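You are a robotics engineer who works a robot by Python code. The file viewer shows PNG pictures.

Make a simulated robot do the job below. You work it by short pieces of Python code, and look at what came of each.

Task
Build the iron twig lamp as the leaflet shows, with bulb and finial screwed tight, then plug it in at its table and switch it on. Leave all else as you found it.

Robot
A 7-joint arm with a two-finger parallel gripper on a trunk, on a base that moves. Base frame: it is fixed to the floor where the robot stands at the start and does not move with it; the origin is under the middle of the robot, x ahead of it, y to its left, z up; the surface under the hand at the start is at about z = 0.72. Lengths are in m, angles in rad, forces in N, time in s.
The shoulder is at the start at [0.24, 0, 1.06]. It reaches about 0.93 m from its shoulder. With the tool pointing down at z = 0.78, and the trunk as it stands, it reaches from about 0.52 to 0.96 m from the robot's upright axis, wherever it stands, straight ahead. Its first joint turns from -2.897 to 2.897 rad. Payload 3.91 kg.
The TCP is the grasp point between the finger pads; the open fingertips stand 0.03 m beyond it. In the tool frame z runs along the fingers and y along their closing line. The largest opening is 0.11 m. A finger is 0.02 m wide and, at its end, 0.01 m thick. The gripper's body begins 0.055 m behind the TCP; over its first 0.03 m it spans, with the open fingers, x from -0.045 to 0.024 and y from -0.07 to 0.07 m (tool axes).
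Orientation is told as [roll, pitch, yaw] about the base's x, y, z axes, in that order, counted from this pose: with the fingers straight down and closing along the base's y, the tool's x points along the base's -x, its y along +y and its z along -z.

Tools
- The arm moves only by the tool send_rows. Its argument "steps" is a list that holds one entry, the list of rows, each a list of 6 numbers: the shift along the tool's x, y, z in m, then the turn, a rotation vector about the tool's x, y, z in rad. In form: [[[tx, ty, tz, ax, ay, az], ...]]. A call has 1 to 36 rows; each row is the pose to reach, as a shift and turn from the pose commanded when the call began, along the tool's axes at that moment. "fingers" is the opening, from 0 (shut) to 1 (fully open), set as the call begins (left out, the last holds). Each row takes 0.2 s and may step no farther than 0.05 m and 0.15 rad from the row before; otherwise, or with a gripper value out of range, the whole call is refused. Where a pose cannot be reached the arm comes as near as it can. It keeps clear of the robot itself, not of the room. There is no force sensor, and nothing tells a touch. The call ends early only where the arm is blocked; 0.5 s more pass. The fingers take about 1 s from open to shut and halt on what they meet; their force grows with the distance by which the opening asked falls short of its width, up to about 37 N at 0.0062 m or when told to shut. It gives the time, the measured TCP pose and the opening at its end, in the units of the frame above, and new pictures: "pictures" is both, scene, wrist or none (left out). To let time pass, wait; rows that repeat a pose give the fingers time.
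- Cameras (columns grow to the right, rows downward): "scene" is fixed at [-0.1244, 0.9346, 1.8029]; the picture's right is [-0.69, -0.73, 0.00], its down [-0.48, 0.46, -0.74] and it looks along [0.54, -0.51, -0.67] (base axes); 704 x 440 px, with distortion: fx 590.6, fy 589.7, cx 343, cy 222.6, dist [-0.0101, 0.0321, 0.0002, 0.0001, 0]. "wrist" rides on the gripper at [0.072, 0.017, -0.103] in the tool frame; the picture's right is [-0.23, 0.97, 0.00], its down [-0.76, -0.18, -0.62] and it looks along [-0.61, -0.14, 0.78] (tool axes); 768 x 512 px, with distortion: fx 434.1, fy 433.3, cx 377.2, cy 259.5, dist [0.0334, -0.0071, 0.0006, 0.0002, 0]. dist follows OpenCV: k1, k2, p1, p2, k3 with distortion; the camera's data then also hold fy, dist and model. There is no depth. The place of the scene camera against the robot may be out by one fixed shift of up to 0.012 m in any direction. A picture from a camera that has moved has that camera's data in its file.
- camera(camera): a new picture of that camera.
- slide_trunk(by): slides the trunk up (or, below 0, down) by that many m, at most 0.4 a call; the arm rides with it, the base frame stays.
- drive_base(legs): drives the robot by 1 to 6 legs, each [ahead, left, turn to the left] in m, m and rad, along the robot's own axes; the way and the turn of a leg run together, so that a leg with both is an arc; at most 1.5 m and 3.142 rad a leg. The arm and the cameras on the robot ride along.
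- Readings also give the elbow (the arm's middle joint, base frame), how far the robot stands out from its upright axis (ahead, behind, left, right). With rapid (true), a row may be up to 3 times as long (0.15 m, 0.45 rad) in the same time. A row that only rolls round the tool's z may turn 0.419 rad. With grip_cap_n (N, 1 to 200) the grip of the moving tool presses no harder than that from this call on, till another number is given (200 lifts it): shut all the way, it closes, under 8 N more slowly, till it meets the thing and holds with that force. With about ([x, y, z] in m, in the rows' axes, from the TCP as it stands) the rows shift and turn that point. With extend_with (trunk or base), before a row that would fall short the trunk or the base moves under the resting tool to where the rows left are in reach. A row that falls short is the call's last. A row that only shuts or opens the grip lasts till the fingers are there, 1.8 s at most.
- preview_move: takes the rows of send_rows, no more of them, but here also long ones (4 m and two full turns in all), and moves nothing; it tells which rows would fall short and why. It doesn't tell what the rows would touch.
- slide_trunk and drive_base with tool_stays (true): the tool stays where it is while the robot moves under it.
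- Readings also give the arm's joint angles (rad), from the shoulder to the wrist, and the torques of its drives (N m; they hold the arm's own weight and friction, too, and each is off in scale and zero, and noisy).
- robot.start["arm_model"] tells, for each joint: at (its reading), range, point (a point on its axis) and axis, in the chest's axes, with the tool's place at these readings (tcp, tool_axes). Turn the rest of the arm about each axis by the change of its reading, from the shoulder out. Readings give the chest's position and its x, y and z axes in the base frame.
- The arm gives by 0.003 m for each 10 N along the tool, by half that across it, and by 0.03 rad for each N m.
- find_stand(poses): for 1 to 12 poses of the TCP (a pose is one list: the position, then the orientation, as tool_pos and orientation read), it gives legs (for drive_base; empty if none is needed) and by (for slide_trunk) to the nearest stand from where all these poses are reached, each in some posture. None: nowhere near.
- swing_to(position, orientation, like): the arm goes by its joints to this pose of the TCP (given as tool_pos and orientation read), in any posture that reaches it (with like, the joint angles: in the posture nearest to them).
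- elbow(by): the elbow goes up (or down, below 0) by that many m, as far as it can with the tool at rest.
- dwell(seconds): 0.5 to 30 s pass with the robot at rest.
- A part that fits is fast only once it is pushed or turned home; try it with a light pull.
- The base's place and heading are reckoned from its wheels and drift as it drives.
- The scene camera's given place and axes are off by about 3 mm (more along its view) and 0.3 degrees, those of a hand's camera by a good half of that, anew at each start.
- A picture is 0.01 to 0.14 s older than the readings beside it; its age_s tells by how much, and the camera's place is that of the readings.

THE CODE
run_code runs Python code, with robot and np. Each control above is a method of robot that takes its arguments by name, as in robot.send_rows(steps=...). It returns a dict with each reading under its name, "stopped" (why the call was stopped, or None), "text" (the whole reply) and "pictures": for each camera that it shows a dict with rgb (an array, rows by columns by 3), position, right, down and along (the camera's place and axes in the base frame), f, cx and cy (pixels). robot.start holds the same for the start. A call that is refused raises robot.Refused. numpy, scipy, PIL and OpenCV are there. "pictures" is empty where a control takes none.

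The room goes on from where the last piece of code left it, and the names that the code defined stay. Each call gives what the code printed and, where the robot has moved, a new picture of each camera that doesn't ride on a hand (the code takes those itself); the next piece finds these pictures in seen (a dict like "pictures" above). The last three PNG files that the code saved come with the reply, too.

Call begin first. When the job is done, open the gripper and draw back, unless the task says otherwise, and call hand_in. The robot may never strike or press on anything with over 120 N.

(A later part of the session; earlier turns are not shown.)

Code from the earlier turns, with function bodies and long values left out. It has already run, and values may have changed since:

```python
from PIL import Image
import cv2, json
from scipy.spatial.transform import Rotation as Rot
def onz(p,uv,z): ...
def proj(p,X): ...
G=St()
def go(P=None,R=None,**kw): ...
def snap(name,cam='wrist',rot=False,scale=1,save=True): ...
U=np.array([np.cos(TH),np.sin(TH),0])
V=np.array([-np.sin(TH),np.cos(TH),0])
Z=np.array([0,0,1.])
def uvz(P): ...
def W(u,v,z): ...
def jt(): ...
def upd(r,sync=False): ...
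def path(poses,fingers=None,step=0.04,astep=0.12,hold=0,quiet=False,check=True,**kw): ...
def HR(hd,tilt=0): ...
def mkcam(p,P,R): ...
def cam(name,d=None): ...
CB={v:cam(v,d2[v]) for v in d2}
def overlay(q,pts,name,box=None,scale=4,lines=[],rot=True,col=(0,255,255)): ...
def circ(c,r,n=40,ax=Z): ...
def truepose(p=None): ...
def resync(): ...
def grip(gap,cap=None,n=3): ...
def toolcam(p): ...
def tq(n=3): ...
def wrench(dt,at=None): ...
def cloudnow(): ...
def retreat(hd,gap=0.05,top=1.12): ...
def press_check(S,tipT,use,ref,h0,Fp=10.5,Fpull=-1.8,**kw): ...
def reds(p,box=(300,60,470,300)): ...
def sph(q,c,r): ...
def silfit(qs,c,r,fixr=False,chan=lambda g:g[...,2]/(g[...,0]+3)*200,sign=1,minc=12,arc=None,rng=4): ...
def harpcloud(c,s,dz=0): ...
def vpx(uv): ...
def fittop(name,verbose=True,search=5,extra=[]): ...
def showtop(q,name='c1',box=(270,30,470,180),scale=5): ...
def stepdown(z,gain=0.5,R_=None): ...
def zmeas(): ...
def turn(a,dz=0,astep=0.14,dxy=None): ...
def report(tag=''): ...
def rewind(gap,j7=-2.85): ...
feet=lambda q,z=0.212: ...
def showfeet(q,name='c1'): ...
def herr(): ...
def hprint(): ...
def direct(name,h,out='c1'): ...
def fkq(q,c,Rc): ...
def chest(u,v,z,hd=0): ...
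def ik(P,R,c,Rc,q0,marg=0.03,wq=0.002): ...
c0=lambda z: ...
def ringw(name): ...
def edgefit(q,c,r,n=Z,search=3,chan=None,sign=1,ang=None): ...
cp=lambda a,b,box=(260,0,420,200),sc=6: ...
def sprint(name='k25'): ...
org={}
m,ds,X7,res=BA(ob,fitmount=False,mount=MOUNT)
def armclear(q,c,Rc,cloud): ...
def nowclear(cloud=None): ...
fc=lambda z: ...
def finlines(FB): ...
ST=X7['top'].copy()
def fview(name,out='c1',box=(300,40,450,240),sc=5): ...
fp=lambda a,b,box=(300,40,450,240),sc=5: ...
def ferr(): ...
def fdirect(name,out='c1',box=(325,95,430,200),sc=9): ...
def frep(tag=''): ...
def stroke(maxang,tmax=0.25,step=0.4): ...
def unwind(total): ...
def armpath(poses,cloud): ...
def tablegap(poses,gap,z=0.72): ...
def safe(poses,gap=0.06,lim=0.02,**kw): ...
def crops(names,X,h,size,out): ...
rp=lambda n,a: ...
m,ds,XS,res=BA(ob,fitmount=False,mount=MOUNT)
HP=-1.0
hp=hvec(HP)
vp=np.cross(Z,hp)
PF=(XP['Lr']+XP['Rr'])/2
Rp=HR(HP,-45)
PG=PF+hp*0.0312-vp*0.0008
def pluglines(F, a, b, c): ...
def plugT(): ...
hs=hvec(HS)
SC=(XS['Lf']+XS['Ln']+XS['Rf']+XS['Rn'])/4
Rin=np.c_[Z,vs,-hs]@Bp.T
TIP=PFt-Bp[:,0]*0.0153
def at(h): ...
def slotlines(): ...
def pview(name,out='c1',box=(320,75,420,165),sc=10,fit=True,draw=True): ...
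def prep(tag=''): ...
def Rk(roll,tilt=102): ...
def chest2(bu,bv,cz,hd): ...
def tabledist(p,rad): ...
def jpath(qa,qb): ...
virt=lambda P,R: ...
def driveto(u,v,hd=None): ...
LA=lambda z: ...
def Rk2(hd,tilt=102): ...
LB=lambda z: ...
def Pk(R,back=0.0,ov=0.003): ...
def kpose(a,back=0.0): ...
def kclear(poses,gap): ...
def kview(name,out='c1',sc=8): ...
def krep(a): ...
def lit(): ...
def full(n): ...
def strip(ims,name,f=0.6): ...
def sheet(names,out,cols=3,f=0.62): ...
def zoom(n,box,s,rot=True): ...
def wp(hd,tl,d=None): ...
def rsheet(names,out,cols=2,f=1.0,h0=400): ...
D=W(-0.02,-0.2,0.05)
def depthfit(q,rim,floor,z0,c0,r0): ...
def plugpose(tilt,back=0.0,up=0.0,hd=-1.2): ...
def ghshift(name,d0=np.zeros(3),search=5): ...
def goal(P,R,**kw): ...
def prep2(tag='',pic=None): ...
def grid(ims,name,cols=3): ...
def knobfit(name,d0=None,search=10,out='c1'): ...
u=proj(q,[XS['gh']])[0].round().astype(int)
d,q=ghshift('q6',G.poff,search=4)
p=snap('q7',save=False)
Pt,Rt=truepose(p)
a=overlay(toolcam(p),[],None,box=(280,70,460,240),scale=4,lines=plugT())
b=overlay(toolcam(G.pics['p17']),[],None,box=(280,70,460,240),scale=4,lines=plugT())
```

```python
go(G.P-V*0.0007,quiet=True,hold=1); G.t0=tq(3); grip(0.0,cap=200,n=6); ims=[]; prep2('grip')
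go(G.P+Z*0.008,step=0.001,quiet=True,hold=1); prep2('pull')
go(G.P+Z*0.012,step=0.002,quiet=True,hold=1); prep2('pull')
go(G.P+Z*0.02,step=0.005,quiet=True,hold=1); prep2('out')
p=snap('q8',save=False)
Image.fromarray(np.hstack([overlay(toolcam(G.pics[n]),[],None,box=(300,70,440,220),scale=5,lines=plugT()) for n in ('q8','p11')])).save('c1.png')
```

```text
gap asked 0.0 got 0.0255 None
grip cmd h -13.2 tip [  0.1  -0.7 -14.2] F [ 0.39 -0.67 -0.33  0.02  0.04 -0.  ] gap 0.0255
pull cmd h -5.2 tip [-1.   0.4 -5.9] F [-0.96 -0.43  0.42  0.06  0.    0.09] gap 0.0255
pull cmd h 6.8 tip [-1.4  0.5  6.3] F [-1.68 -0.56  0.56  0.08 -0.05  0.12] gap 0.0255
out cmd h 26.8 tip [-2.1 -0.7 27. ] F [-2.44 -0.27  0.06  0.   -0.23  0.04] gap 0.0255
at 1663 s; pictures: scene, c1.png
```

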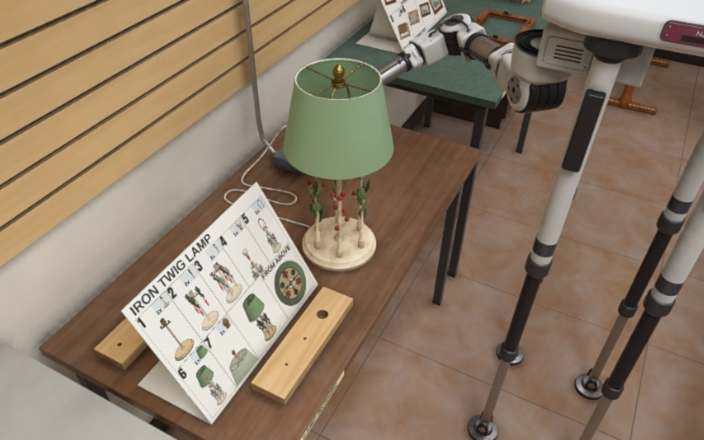

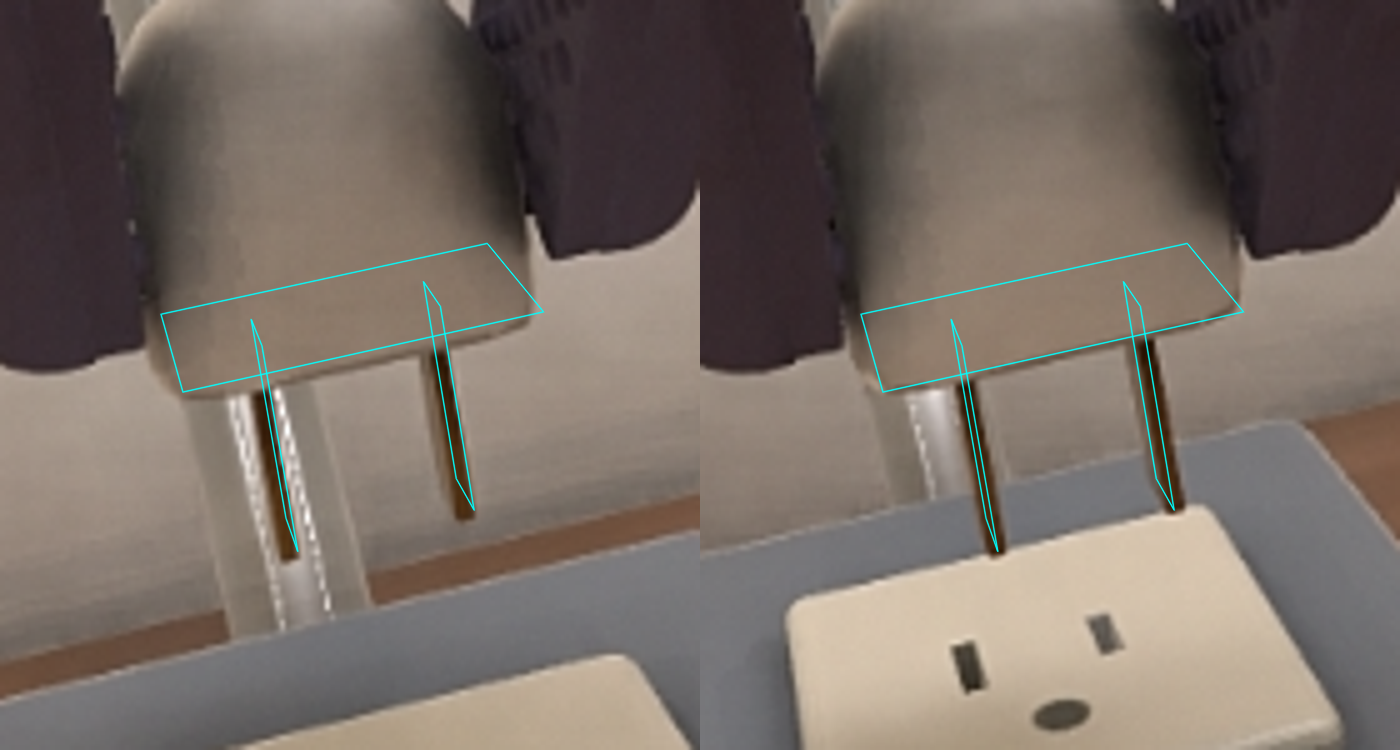

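```python
for P_,R_ in [(at(0.03)-hs*0.04,Rin),(W(0.90,-0.285,0.845),HR(HP,10)),(W(0.875,-0.25,0.82),HR(HP,-25)),(PG+Z*0.03,Rp),(PG+Z*0.007,Rp)]:
    safe([(P_-G.poff,R_)],gap=0.026,step=0.012,astep=0.07,quiet=True); jt()
go(hold=2); G.t0=tq(3)
for i in range(8):
    go(G.P-Z*0.001,quiet=True,hold=1); F=wrench(tq(2)-G.t0); Pt,Rt=truepose(); print((uvz(Pt+G.poff-PG)*1000).round(1),F[:3])
    if F[2]>3 or Pt[2]<PG[2]+0.0006: break
snap('q9',rot=True,scale=1.5);
```

```text
hand 0.073->0.073 arm 0.079->0.079 table [0.1424 0.1779 0.0924 0.0924 0.1082 0.1485]
q [ 0.915  1.534 -1.946  1.95   0.546 -1.011  1.492] elbow uvz [ 0.6172 -0.591   1.11  ] roll room [2.618, -5.236]
hand 0.071->0.088 arm 0.071->0.078 table [0.1475 0.1814 0.0927 0.0928 0.1171 0.157 ]
q [ 0.766  1.653 -1.859  1.768  1.44  -1.185  1.07 ] elbow uvz [ 0.6515 -0.5511  1.1526] roll room [1.92, -4.014]
hand 0.077->0.080 arm 0.084->0.122 table [0.1397 0.1326 0.0686 0.0686 0.197  0.2124]
q [ 0.515  1.527 -1.845  1.304  1.918 -1.602  0.778] elbow uvz [ 0.7004 -0.4762  1.1023] roll room [2.443, -3.665]
hand 0.084->0.108 arm 0.119->0.119 table [0.0821 0.0687 0.0319 0.0319 0.1613 0.1592]
q [ 0.316  1.368 -1.854  0.894  2.04  -1.873  0.625] elbow uvz [ 0.7104 -0.4007  1.0458] roll room [2.618, -3.665]
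hand 0.108->0.108 arm 0.118->0.118 table [0.0591 0.0457 0.0089 0.0089 0.1383 0.1362]
q [ 0.284  1.346 -1.89   0.836  2.046 -1.847  0.585] elbow uvz [ 0.7128 -0.3888  1.036 ] roll room [2.618, -3.491]
t=1671.9 pos [0.8914 0.0581 0.7564] ori [-0.002  0.786  0.309] gap 0.0255 err mm [-2.2  0.7 -0.8] aerr [-0.002  0.    -0.001] stop None
[-1.4  0.7  5.5] [ 2.21  0.39 -1.3 ]
[-1.6  1.1  5.3] [ 3.42  0.62 -1.45]
[-1.   0.4  3.5] [ 3.31  0.57 -1.72]
[-1.   0.4  3.5] [ 0.21 -0.16 -0.08]
[-0.6  0.5  3.1] [-1.17 -0.28  1.92]
[-0.6  0.5  3. ] [ 0.36 -0.12  3.03]
at 1680 s; pictures: scene, q9.png
```

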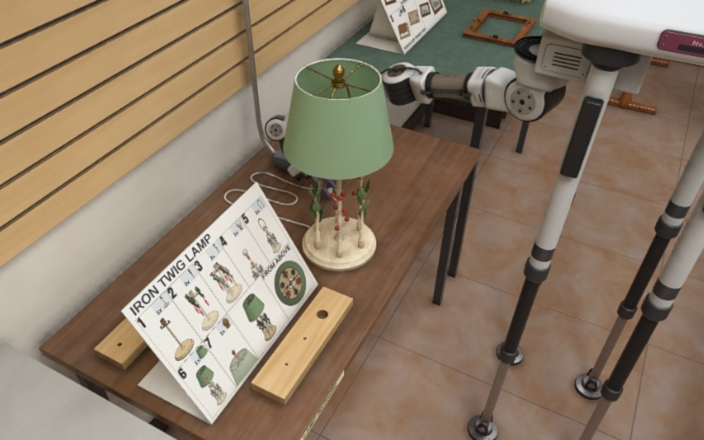

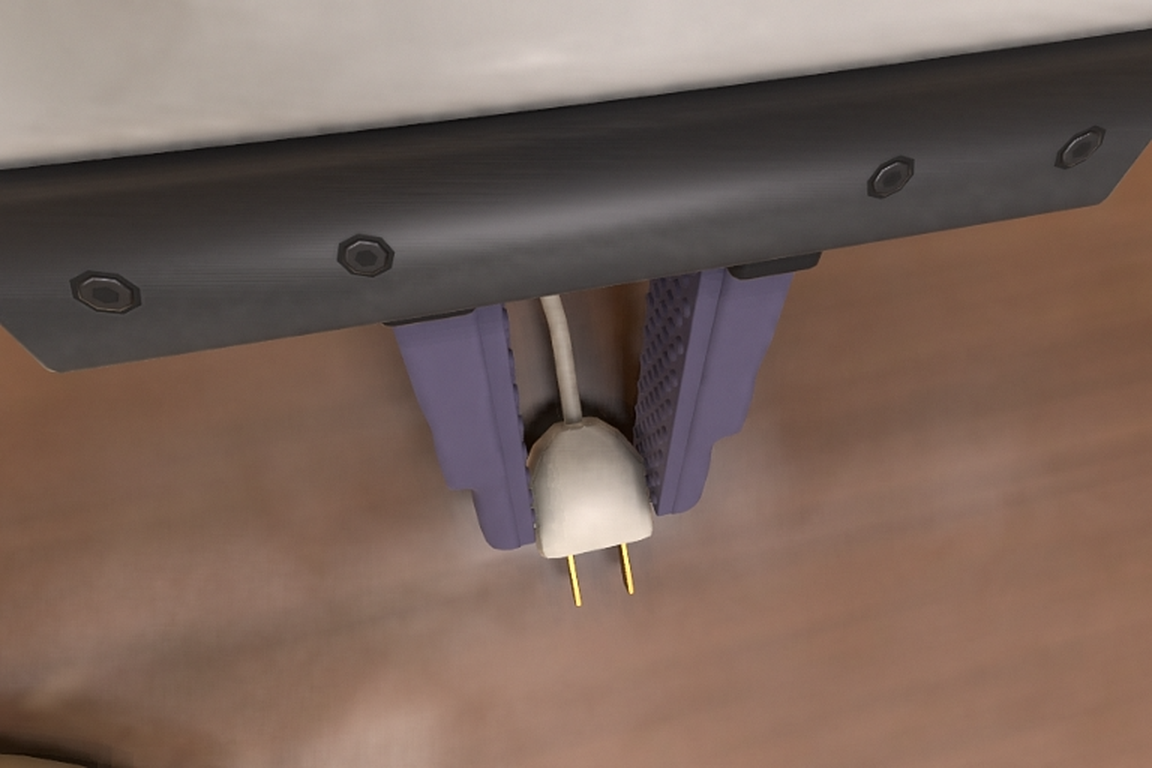

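```python
go(G.P+Z*0.0008,quiet=True); grip(0.045,n=5); snap('q10',save=False)
go(G.P+Z*0.02,step=0.005,hold=1,quiet=True); p=snap('q11',save=False); Pt,Rt=truepose(p); q=mkcam(p,Pt+G.poff,Rt)
overlay(q,[],'c1',box=(260,30,500,260),scale=4,lines=pluglines(PF,hp,vp,Z))
for P_,R_ in [(W(0.875,-0.25,0.82),HR(HP,-25)),(W(0.88,-0.33,0.88),HR(0,5)),(W(0.80,-0.42,1.0),HR(0,10))]:
    safe([(P_,R_)],gap=0.045,step=0.02,astep=0.08,quiet=True); jt()
```

```text
gap asked 0.045 got 0.0447 None
hand 0.079->0.079 arm 0.119->0.119 table [0.0835 0.0709 0.0299 0.0299 0.161  0.1605]
q [ 0.524  1.522 -1.841  1.319  1.906 -1.602  0.789] elbow uvz [ 0.6955 -0.4753  1.0989] roll room [2.443, -3.84]
hand 0.078->0.111 arm 0.111->0.121 table [0.1472 0.1411 0.0739 0.0739 0.2077 0.2186]
q [ 0.895  1.712 -1.798  1.827  1.581 -1.26   0.935] elbow uvz [ 0.6214 -0.5852  1.1734] roll room [2.094, -3.84]
hand 0.114->0.181 arm 0.132->0.201 table [0.2196 0.226  0.1363 0.1363 0.245  0.2701]
q [ 1.321  1.894 -1.543  2.124  1.731 -1.307  0.826] elbow uvz [ 0.4879 -0.6489  1.2421] roll room [1.92, -3.84]
at 1688 s; pictures: scene, c1.png
```

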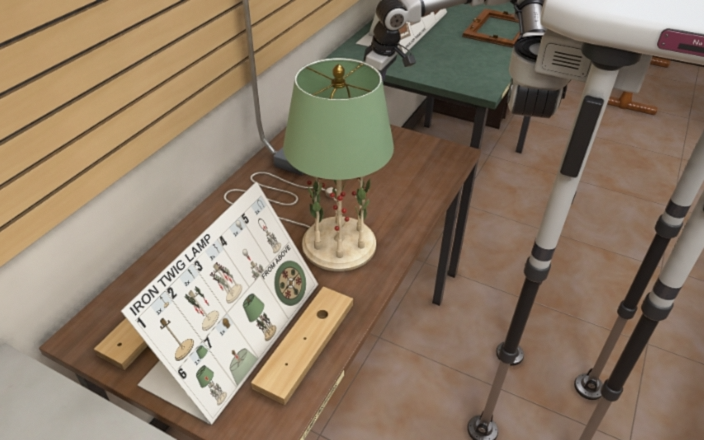

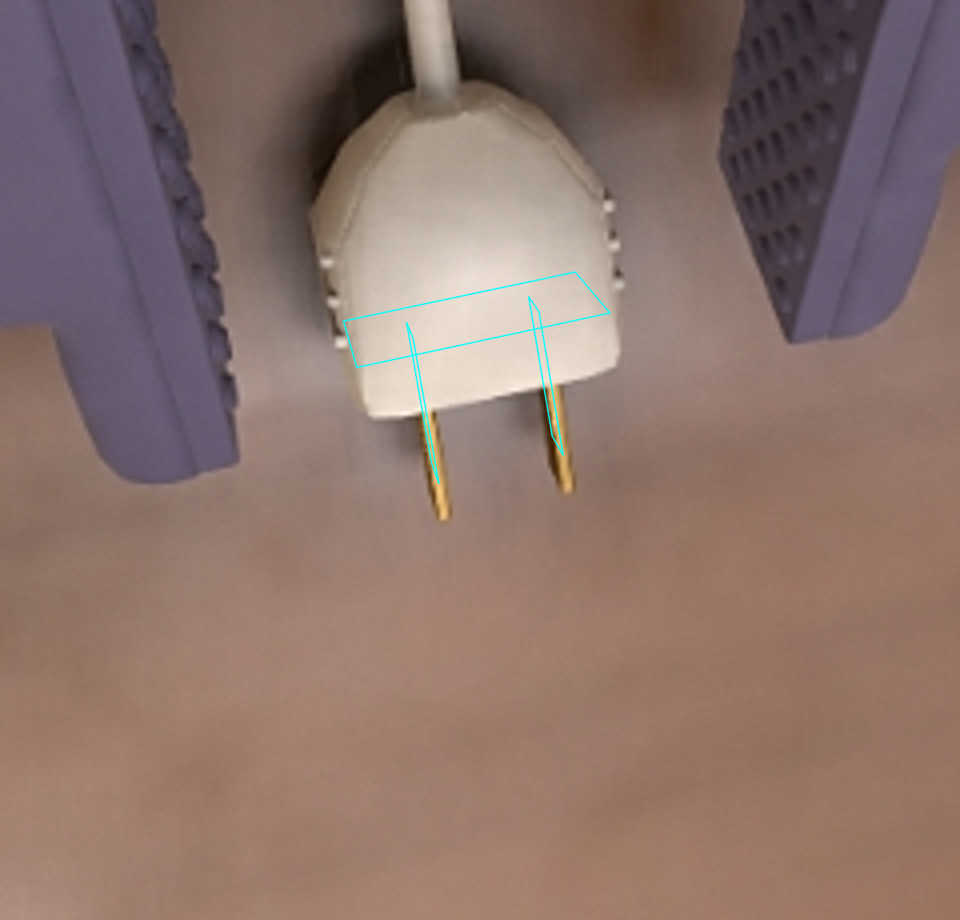

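```python
driveto(-0.02,-0.33)
safe([(W(0.67,-0.50,1.15),HR(0,15)),(W(0.67,-0.51,1.27),HR(0,20))],gap=0.045,step=0.03,quiet=True); jt()
driveto(-0.02,-0.075); print(nowclear(cloudnow()))
safe([(W(0.67,-0.16,1.275),HR(0,15)),(W(0.67,-0.0608,1.275),HR(0,12))],gap=0.045,step=0.02,hold=2); jt()
p=snap('y0',save=False); q=cam('y0'); u=proj(q,[ST])[0].round().astype(int); print(u)
org['y0']=(u[0]-70,u[1]-60,u[0]+70,u[1]+90); org['y0_s']=6
def finl(q): return [circ(X7['hole'],0.015),circ(ST+Z*0.008,0.0125),circ(ST+Z*0.016,0.0125)]
overlay(q,[ST+Z*0.029],'c1',box=org['y0'],scale=6,lines=finl(q));
```

```text
base [-0.021 -0.331  0.   ] 0.7 None TCP [ 0.65  -0.418  1.   ] elbow [ 0.34 -0.65  1.24]
hand 0.186->0.325 arm 0.229->0.389 table [0.3382 0.3488 0.2571 0.2572 0.3564 0.3843]
q [ 1.389  1.984 -1.033  1.66   1.911 -1.705  0.464] elbow uvz [ 0.3045 -0.6412  1.2903] roll room [0.175, -3.491]
base [-0.018 -0.072  0.   ] 0.3 None TCP [ 0.675 -0.255  1.269] elbow [ 0.31 -0.39  1.29]
[0.314 0.237 0.359 0.228]
hand 0.040->0.048 arm 0.194->0.194 table [0.5931 0.6112 0.5178 0.5179 0.5969 0.6294]
t=1698.6 pos [0.6526 0.1608 1.2757] ori [-0.003 -0.207  0.329] gap 0.0447 err mm [-1.1  1.8  0.7] aerr [-0.004  0.001 -0.001] stop None
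q [ 0.99   2.079 -1.051  1.681  2.004 -1.836  0.904] elbow uvz [ 0.4177 -0.3077  1.3204] roll room [2.094, -3.84]
[388 188]
at 1699 s; pictures: scene, c1.png
```

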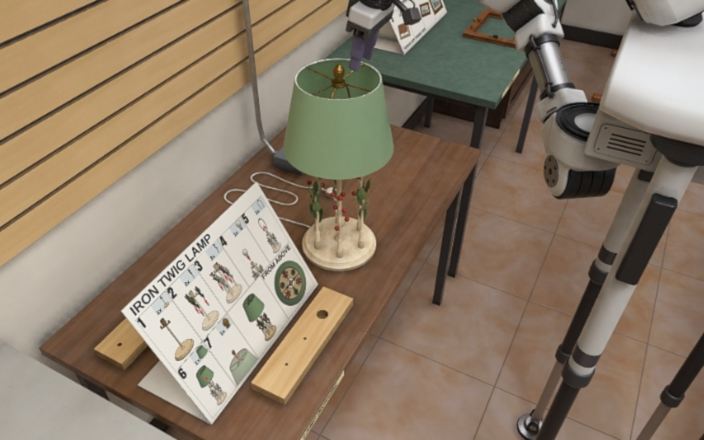

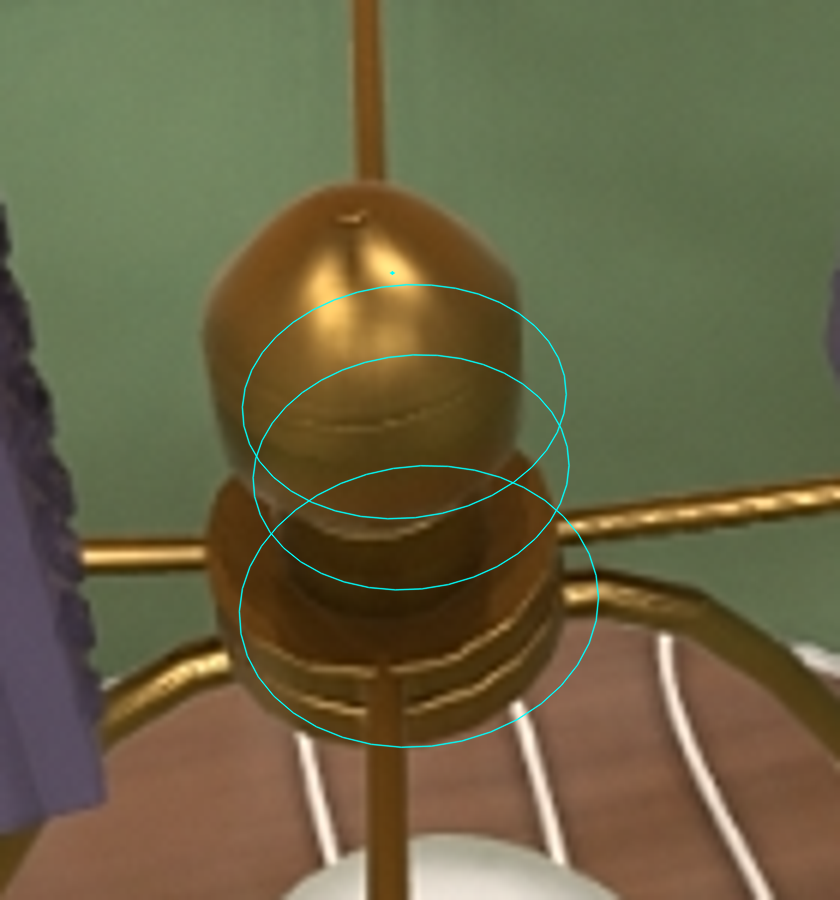

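```python
d=X7['hole']-onz(q,rp('y0',(384,535)),X7['hole'][2]); print(uvz(d)*1000); G.loff=d; G.poff=d
goal(np.r_[ST[:2],1.258],HR(0,0),step=0.012,astep=0.06,hold=2); jt()
def fv(name,sc=7):
    p=snap(name,save=False); Pt,Rt=truepose(p); q=mkcam(p,Pt+G.loff,Rt); CB[name]=q; u=proj(q,[ST])[0].round().astype(int)
    org[name]=(u[0]-55,u[1]-45,u[0]+55,u[1]+75); org[name+'_s']=sc; print(name,'TCP-ST',(uvz(q['TP']-ST)*1000).round(1),'tilt',(Rt[:2,2]*1000).round(1))
    return overlay(q,[ST+Z*0.029],None,box=org[name],scale=sc,lines=finl(q))
a=fv('y1'); go(G.P,HR(-90,0),hold=2,quiet=True); jt(); b=fv('y2')
Image.fromarray(np.hstack([a,b])).save('c1.png')
```

```text
[-7.5771 -1.4164  0.    ]
t=1700.2 pos [0.7048 0.1788 1.2574] ori [0.002 0.002 0.332] gap 0.0447 err mm [-1.1  1.3  0.5] aerr [0.001 0.003 0.003] stop None
q [ 0.773  2.053 -1.225  1.363  2.014 -1.97   0.775] elbow uvz [ 0.4668 -0.2647  1.3116] roll room [2.269, -3.665]
y1 TCP-ST [-0.8 -0.7 54.8] tilt [-0.9  0.8]
q [ 0.796  2.11  -1.286  1.367  2.075 -1.918  2.321] elbow uvz [ 0.4587 -0.2652  1.3271] roll room [0.698, -5.236]
y2 TCP-ST [-0.5 -0.6 54.8] tilt [-2.1 -1.1]
at 1704 s; pictures: scene, c1.png
```

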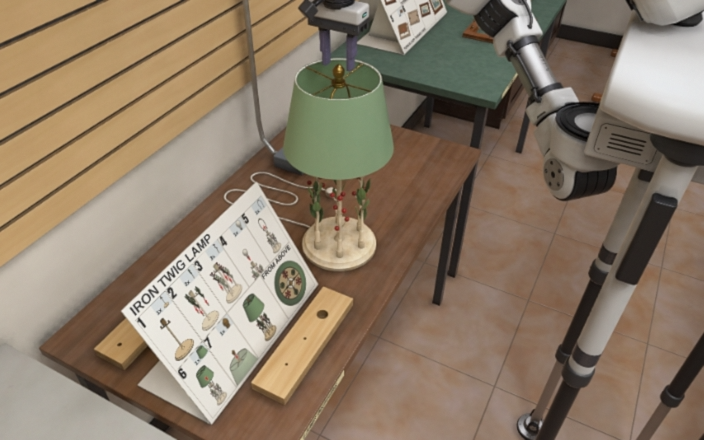

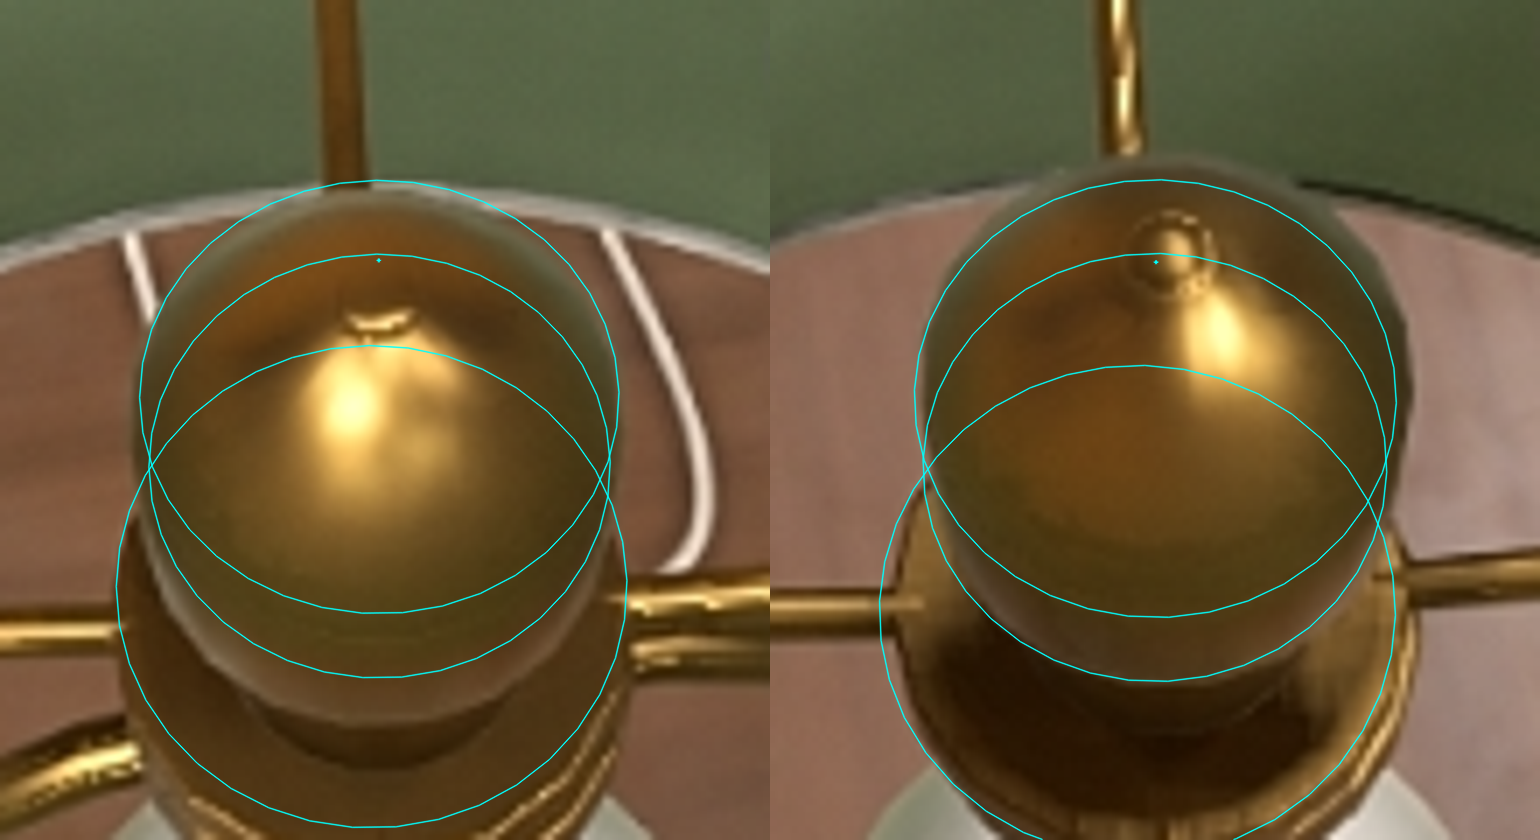

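```python
G.loff=G.loff+U*0.001; G.poff=G.loff
grip(0.038)
goal(np.r_[ST[:2],1.2335],HR(-112,0),step=0.006,hold=2); jt()
goal(np.r_[ST[:2],1.2330],G.R,hold=2,quiet=True)
G.t0=tq(4); G.ang=0; frep('open'); a=fv('y3')
grip(0.0,cap=200,n=6); frep('grip')
for i in range(10):
    turn(-0.004); G.ang-=0.004; frep()
b=fv('y4'); Image.fromarray(np.hstack([a,b])).save('c1.png')
```

```text
gap asked 0.038 got 0.0375 None
t=1706.2 pos [0.7052 0.1777 1.2329] ori [-0.002  0.    -1.624] gap 0.0375 err mm [-0.1 -0.2  1. ] aerr [0.    0.002 0.002] stop None
q [ 0.827  2.114 -1.335  1.431  2.098 -1.845  2.709] elbow uvz [ 0.4543 -0.2725  1.3231] roll room [0.175, -5.76]
open ang 0.00 j7 2.71 cmd -12.7 base-stud [ -0.8   0.2 -11.6] F [0.44 0.01 0.09] t7 -0.007 lag -0.003 gap 0.0375
y3 TCP-ST [-1.   0.9 29.6] tilt [-2.8 -0.9]
gap asked 0.0 got 0.0235 None
grip ang 0.00 j7 2.71 cmd -12.7 base-stud [ -0.6   0.2 -11.6] F [1.5  0.04 0.66] t7 -0.022 lag -0.002 gap 0.0235
 ang -0.00 j7 2.71 cmd -12.7 base-stud [ -0.6   0.2 -11.6] F [2.06 0.11 1.04] t7 -0.007 lag 0.002 gap 0.0235
 ang -0.01 j7 2.71 cmd -12.7 base-stud [ -0.2  -0.2 -12.8] F [0.44 0.43 0.67] t7 -0.273 lag 0.002 gap 0.0235
 ang -0.01 j7 2.71 cmd -12.7 base-stud [ -0.1  -0.2 -12.8] F [0.38 0.29 0.2 ] t7 -0.168 lag 0.005 gap 0.0235
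 ang -0.02 j7 2.70 cmd -12.7 base-stud [ -0.2  -0.5 -11.6] F [0.61 0.54 0.7 ] t7 -0.273 lag 0.004 gap 0.0235
 ang -0.02 j7 2.70 cmd -12.7 base-stud [ -0.2  -0.5 -11.6] F [0.37 0.46 0.48] t7 -0.173 lag 0.007 gap 0.0235
 ang -0.02 j7 2.69 cmd -12.7 base-stud [ -0.1  -0.1 -12.8] F [ 0.81  0.76 -0.47] t7 0.028 lag 0.001 gap 0.0235
 ang -0.03 j7 2.69 cmd -12.7 base-stud [ -0.8  -0.5 -12.5] F [0.15 0.14 0.01] t7 -0.098 lag -0.001 gap 0.0235
 ang -0.03 j7 2.69 cmd -12.7 base-stud [ -0.8  -0.5 -12.6] F [0.66 0.28 0.17] t7 -0.098 lag 0.002 gap 0.0235
 ang -0.04 j7 2.68 cmd -12.7 base-stud [ -0.4  -0.9 -12.4] F [1.08 0.37 0.43] t7 -0.098 lag -0.001 gap 0.0235
 ang -0.04 j7 2.68 cmd -12.7 base-stud [ -0.5  -0.9 -12.4] F [0.77 0.51 0.31] t7 -0.087 lag 0.003 gap 0.0235
y4 TCP-ST [-0.8 -0.3 28.7] tilt [-0.2  0.8]
at 1722 s; pictures: scene, c1.png
```

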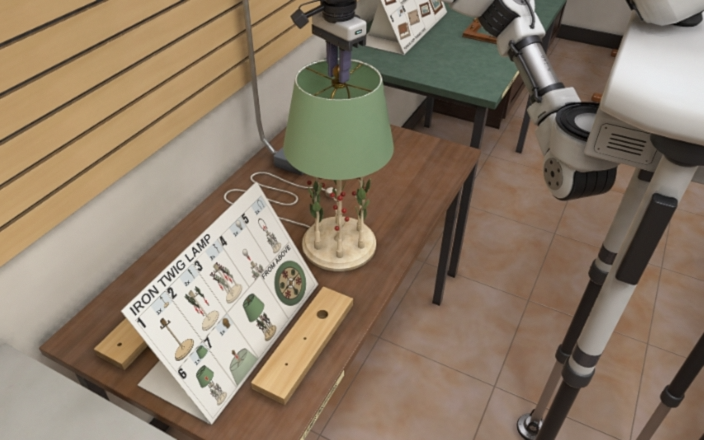

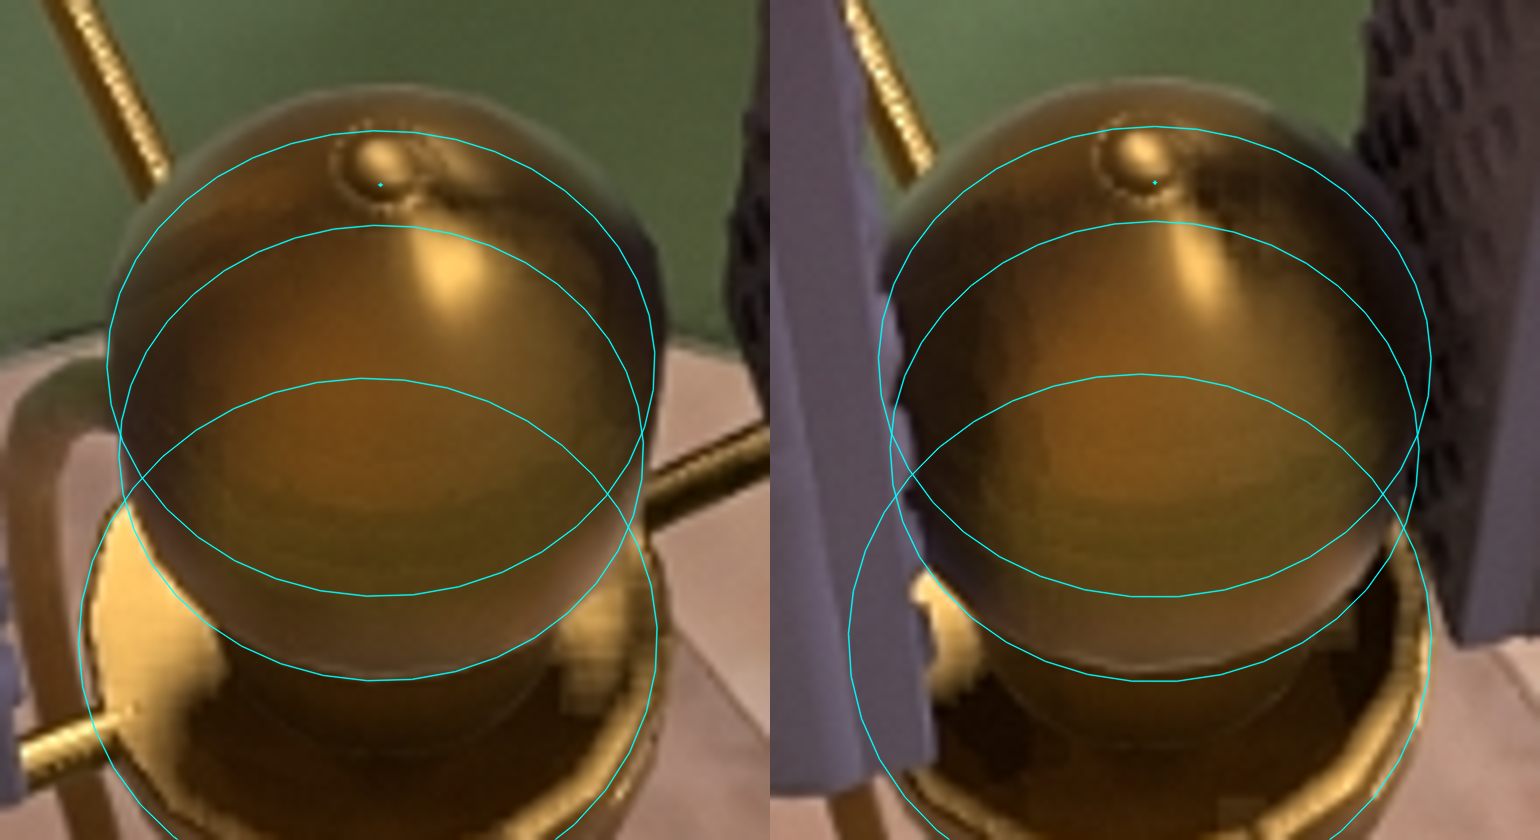

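```python
def fq(tag=''):
    t=tq(1); Pt,Rt=truepose(); lagr=Rot.from_matrix(G.R@Rt.T).as_rotvec()[2]
    print(tag,'ang %.3f'%G.ang,'j7 %.3f'%G.r['joint angles'][6],'t7 %.3f'%(t[6]-G.t0[6]),'lag %.4f'%lagr); return t[6]-G.t0[6]
for i in range(4):
    turn(-0.05); G.ang-=0.05; fq('back')
for i in range(4):
    turn(0.05); G.ang+=0.05; fq('fwd')
for i in range(14):
    turn(0.005); G.ang+=0.005; t7=fq('fine')
    if t7>0.4: break
```

```text
back ang -0.090 j7 2.637 t7 -0.297 lag 0.0068
back ang -0.140 j7 2.588 t7 -0.208 lag 0.0048
back ang -0.190 j7 2.545 t7 -0.238 lag 0.0076
back ang -0.240 j7 2.492 t7 -0.288 lag 0.0073
fwd ang -0.190 j7 2.524 t7 0.352 lag -0.0074
fwd ang -0.140 j7 2.567 t7 0.393 lag -0.0113
fwd ang -0.090 j7 2.616 t7 0.333 lag -0.0115
fwd ang -0.040 j7 2.669 t7 0.273 lag -0.0057
fine ang -0.035 j7 2.669 t7 0.273 lag -0.0106
fine ang -0.030 j7 2.677 t7 0.292 lag -0.0054
fine ang -0.025 j7 2.677 t7 0.292 lag -0.0102
fine ang -0.020 j7 2.688 t7 0.292 lag -0.0067
fine ang -0.015 j7 2.688 t7 0.292 lag -0.0115
fine ang -0.010 j7 2.698 t7 0.273 lag -0.0046
fine ang -0.005 j7 2.698 t7 0.232 lag -0.0095
fine ang -0.000 j7 2.700 t7 0.282 lag -0.0114
fine ang 0.005 j7 2.710 t7 0.263 lag -0.0071
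fine ang 0.010 j7 2.714 t7 0.232 lag -0.0088
fine ang 0.015 j7 2.716 t7 0.273 lag -0.0106
fine ang 0.020 j7 2.728 t7 0.273 lag -0.0041
fine ang 0.025 j7 2.728 t7 0.242 lag -0.0090
fine ang 0.030 j7 2.735 t7 0.193 lag -0.0070
at 1742 s; pictures: scene
```

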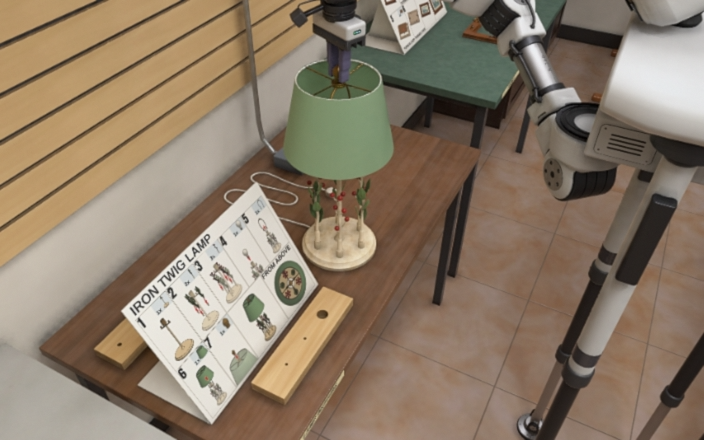

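```python
ims=[]
def fpic():
    p=snap('tmp',save=False); I=overlay(toolcam(p),[],None,box=(335,130,435,245),scale=4); ims.append((255*np.clip(I/200.,0,1)**0.7).astype(np.uint8))
fpic()
for i in range(11):
    turn(-0.08); G.ang-=0.08; fq('back'); print('   gap',G.r['finger_gap'],'z',round(G.r['tool_pos'][2],4)); fpic()
grid(ims,'c1',4)
```

```text
back ang -0.050 j7 2.677 t7 -0.378 lag 0.0129
   gap 0.0234 z 1.2324
back ang -0.130 j7 2.594 t7 -0.328 lag 0.0080
   gap 0.0233 z 1.2324
back ang -0.210 j7 2.515 t7 -0.268 lag 0.0028
   gap 0.0233 z 1.234
back ang -0.290 j7 2.447 t7 -0.288 lag 0.0081
   gap 0.0233 z 1.234
back ang -0.370 j7 2.372 t7 -0.338 lag 0.0074
   gap 0.0233 z 1.234
back ang -0.450 j7 2.293 t7 -0.288 lag 0.0015
   gap 0.023 z 1.234
back ang -0.530 j7 2.220 t7 -0.238 lag 0.0054
   gap 0.0236 z 1.2341
back ang -0.610 j7 2.147 t7 -0.307 lag 0.0121
   gap 0.0236 z 1.2341
back ang -0.690 j7 2.065 t7 -0.348 lag 0.0067
   gap 0.0231 z 1.2341
back ang -0.770 j7 1.993 t7 -0.288 lag 0.0081
   gap 0.0231 z 1.2341
back ang -0.850 j7 1.916 t7 -0.198 lag 0.0032
   gap 0.0237 z 1.2326
at 1751 s; pictures: scene, c1.png
```

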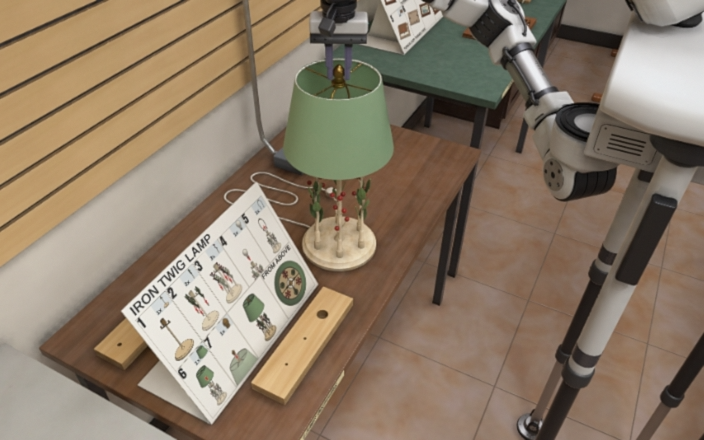

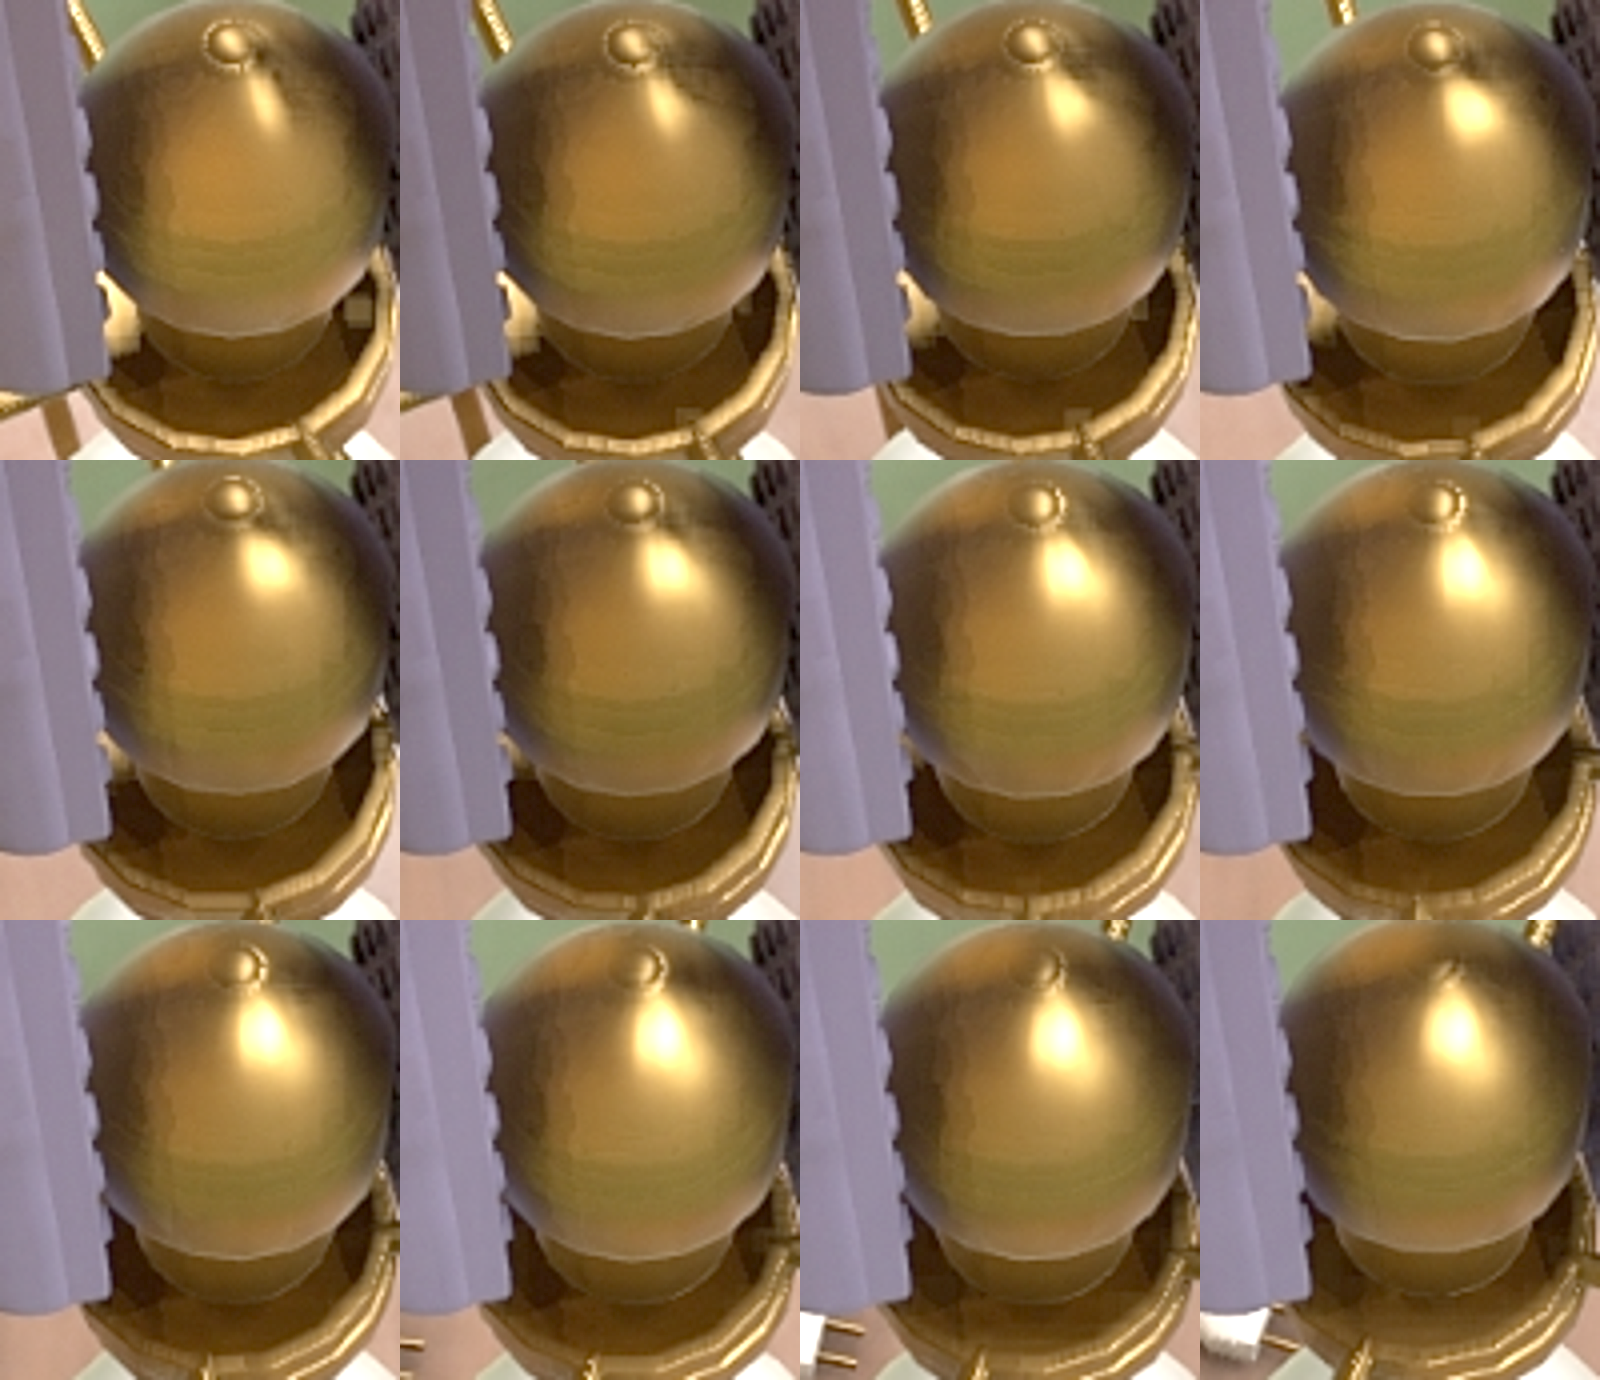

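```python
rows=[]
for I in ims:
    J=I[270:400,80:380]; rows.append(cv2.resize(J,(480,420),interpolation=cv2.INTER_CUBIC)[40:300])
grid(rows,'c1',3)
```

```text
at 1751 s; pictures: c1.png
```

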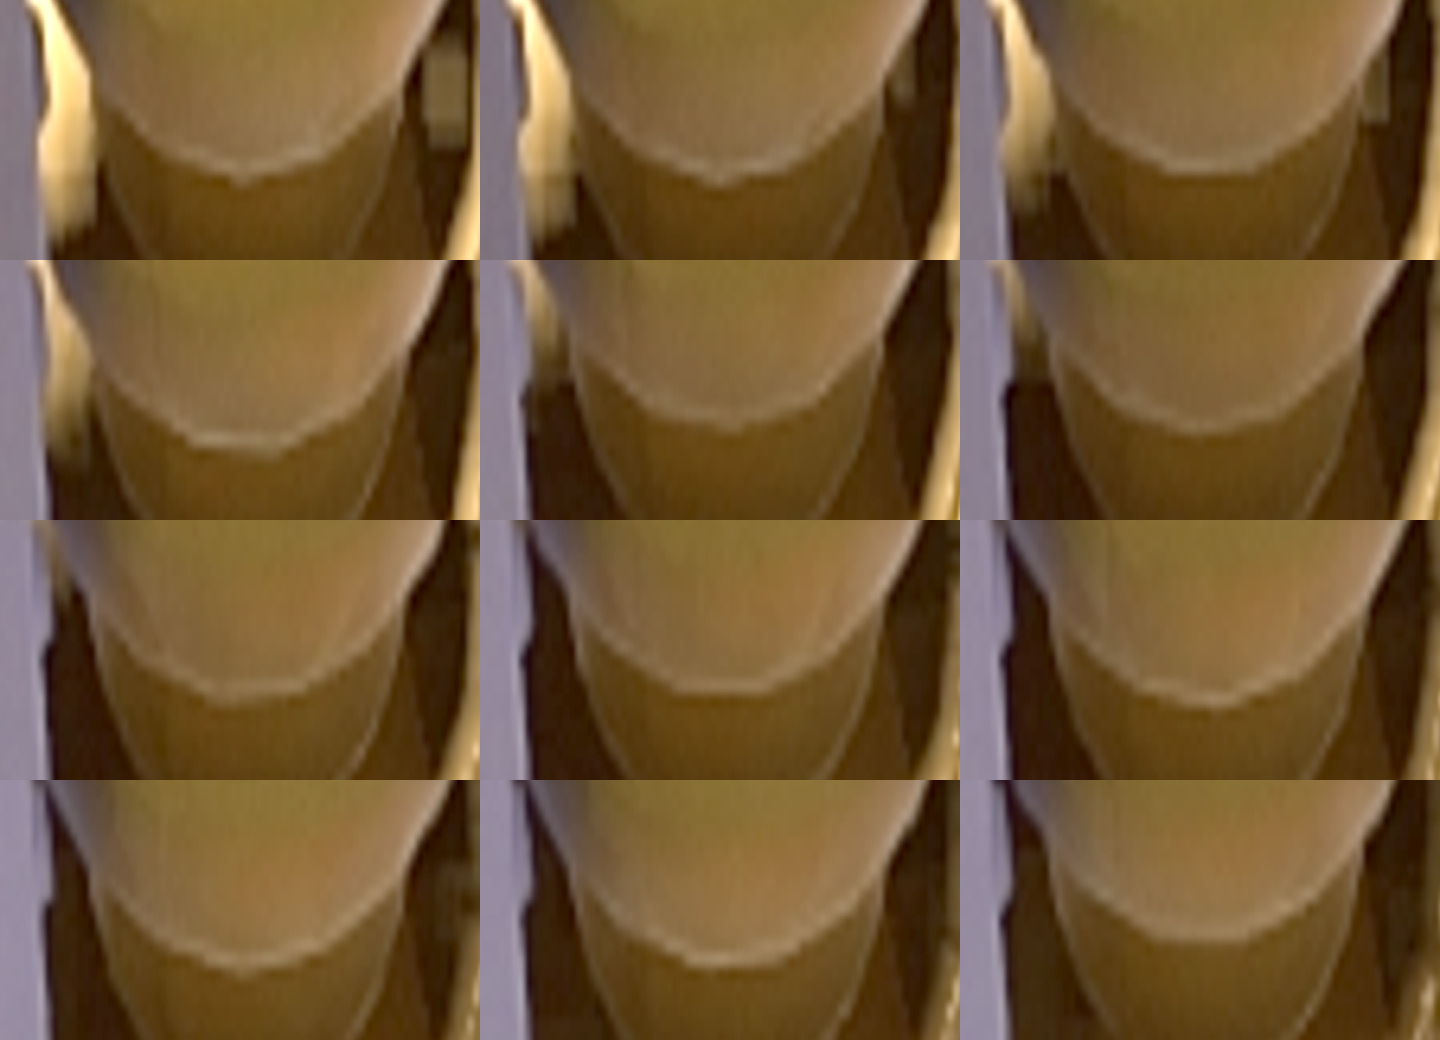

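```python
for i in range(5):
    turn(0.08); G.ang+=0.08; fq('fwd')
turn(-0.008); fq('relax'); frep()
for i in range(6):
    go(G.P-Z*0.001,quiet=True,hold=1); F,t7,e,lag=frep('press')
    if F[2]>10: break
n=i+1
go(G.P+Z*max(0.001*n-0.0015,0),step=0.001,quiet=True,hold=1); frep()
go(G.P+Z*0.001,fingers=0.045/0.11,hold=4,quiet=True); frep('open')
go(G.P+Z*0.022,step=0.005,quiet=True); go(G.P,HR(0,0),hold=2); jt()
a=fv('y5'); Image.fromarray(a).save('c1.png'); snap('y6',rot=True,scale=1.5);
```

```text
fwd ang -0.770 j7 1.983 t7 0.352 lag -0.0065
fwd ang -0.690 j7 2.054 t7 0.282 lag -0.0058
fwd ang -0.610 j7 2.135 t7 0.273 lag -0.0023
fwd ang -0.530 j7 2.204 t7 0.333 lag -0.0088
fwd ang -0.450 j7 2.281 t7 0.352 lag -0.0087
relax ang -0.450 j7 2.279 t7 0.052 lag -0.0013
 ang -0.45 j7 2.28 cmd -12.7 base-stud [ -0.7  -0.7 -11.9] F [3.96 0.1  1.49] t7 0.052 lag -0.001 gap 0.0233
press ang -0.45 j7 2.28 cmd -13.7 base-stud [ -0.9  -0.7 -12. ] F [ 3.09 -0.05  4.21] t7 0.043 lag -0.001 gap 0.0233
press ang -0.45 j7 2.28 cmd -14.7 base-stud [ -1.6  -0.4 -12.1] F [ 2.99 -0.27  6.37] t7 0.043 lag -0.002 gap 0.0233
press ang -0.45 j7 2.28 cmd -15.7 base-stud [ -1.3  -0.4 -12.3] F [4.08 0.23 9.63] t7 0.058 lag -0.003 gap 0.0233
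press ang -0.45 j7 2.28 cmd -16.7 base-stud [ -1.3  -0.6 -12.5] F [3.17 1.25 9.52] t7 0.033 lag -0.003 gap 0.0233
press ang -0.45 j7 2.28 cmd -17.7 base-stud [ -1.4  -0.6 -12.5] F [ 2.96  1.42 12.14] t7 0.018 lag -0.003 gap 0.0233
 ang -0.45 j7 2.28 cmd -14.2 base-stud [ -0.8  -0.1 -12.1] F [3.28 0.1  4.57] t7 0.048 lag -0.002 gap 0.0233
open ang -0.45 j7 2.28 cmd -13.2 base-stud [ -0.8  -0.1 -12.1] F [3.29 0.17 1.34] t7 0.007 lag -0.002 gap 0.0453
t=1770.9 pos [0.7036 0.1789 1.2545] ori [0.001 0.    0.328] gap 0.0453 err mm [-1.4  1.2  1.4] aerr [ 0.001  0.    -0.001] stop None
q [ 0.759  2.007 -1.173  1.375  1.965 -2.011  0.806] elbow uvz [ 0.4787 -0.2688  1.2953] roll room [2.269, -3.665]
y5 TCP-ST [-1.3 -0.3 50.9] tilt [-1.3  1.6]
at 1771 s; pictures: scene, c1.png, y6.png
```

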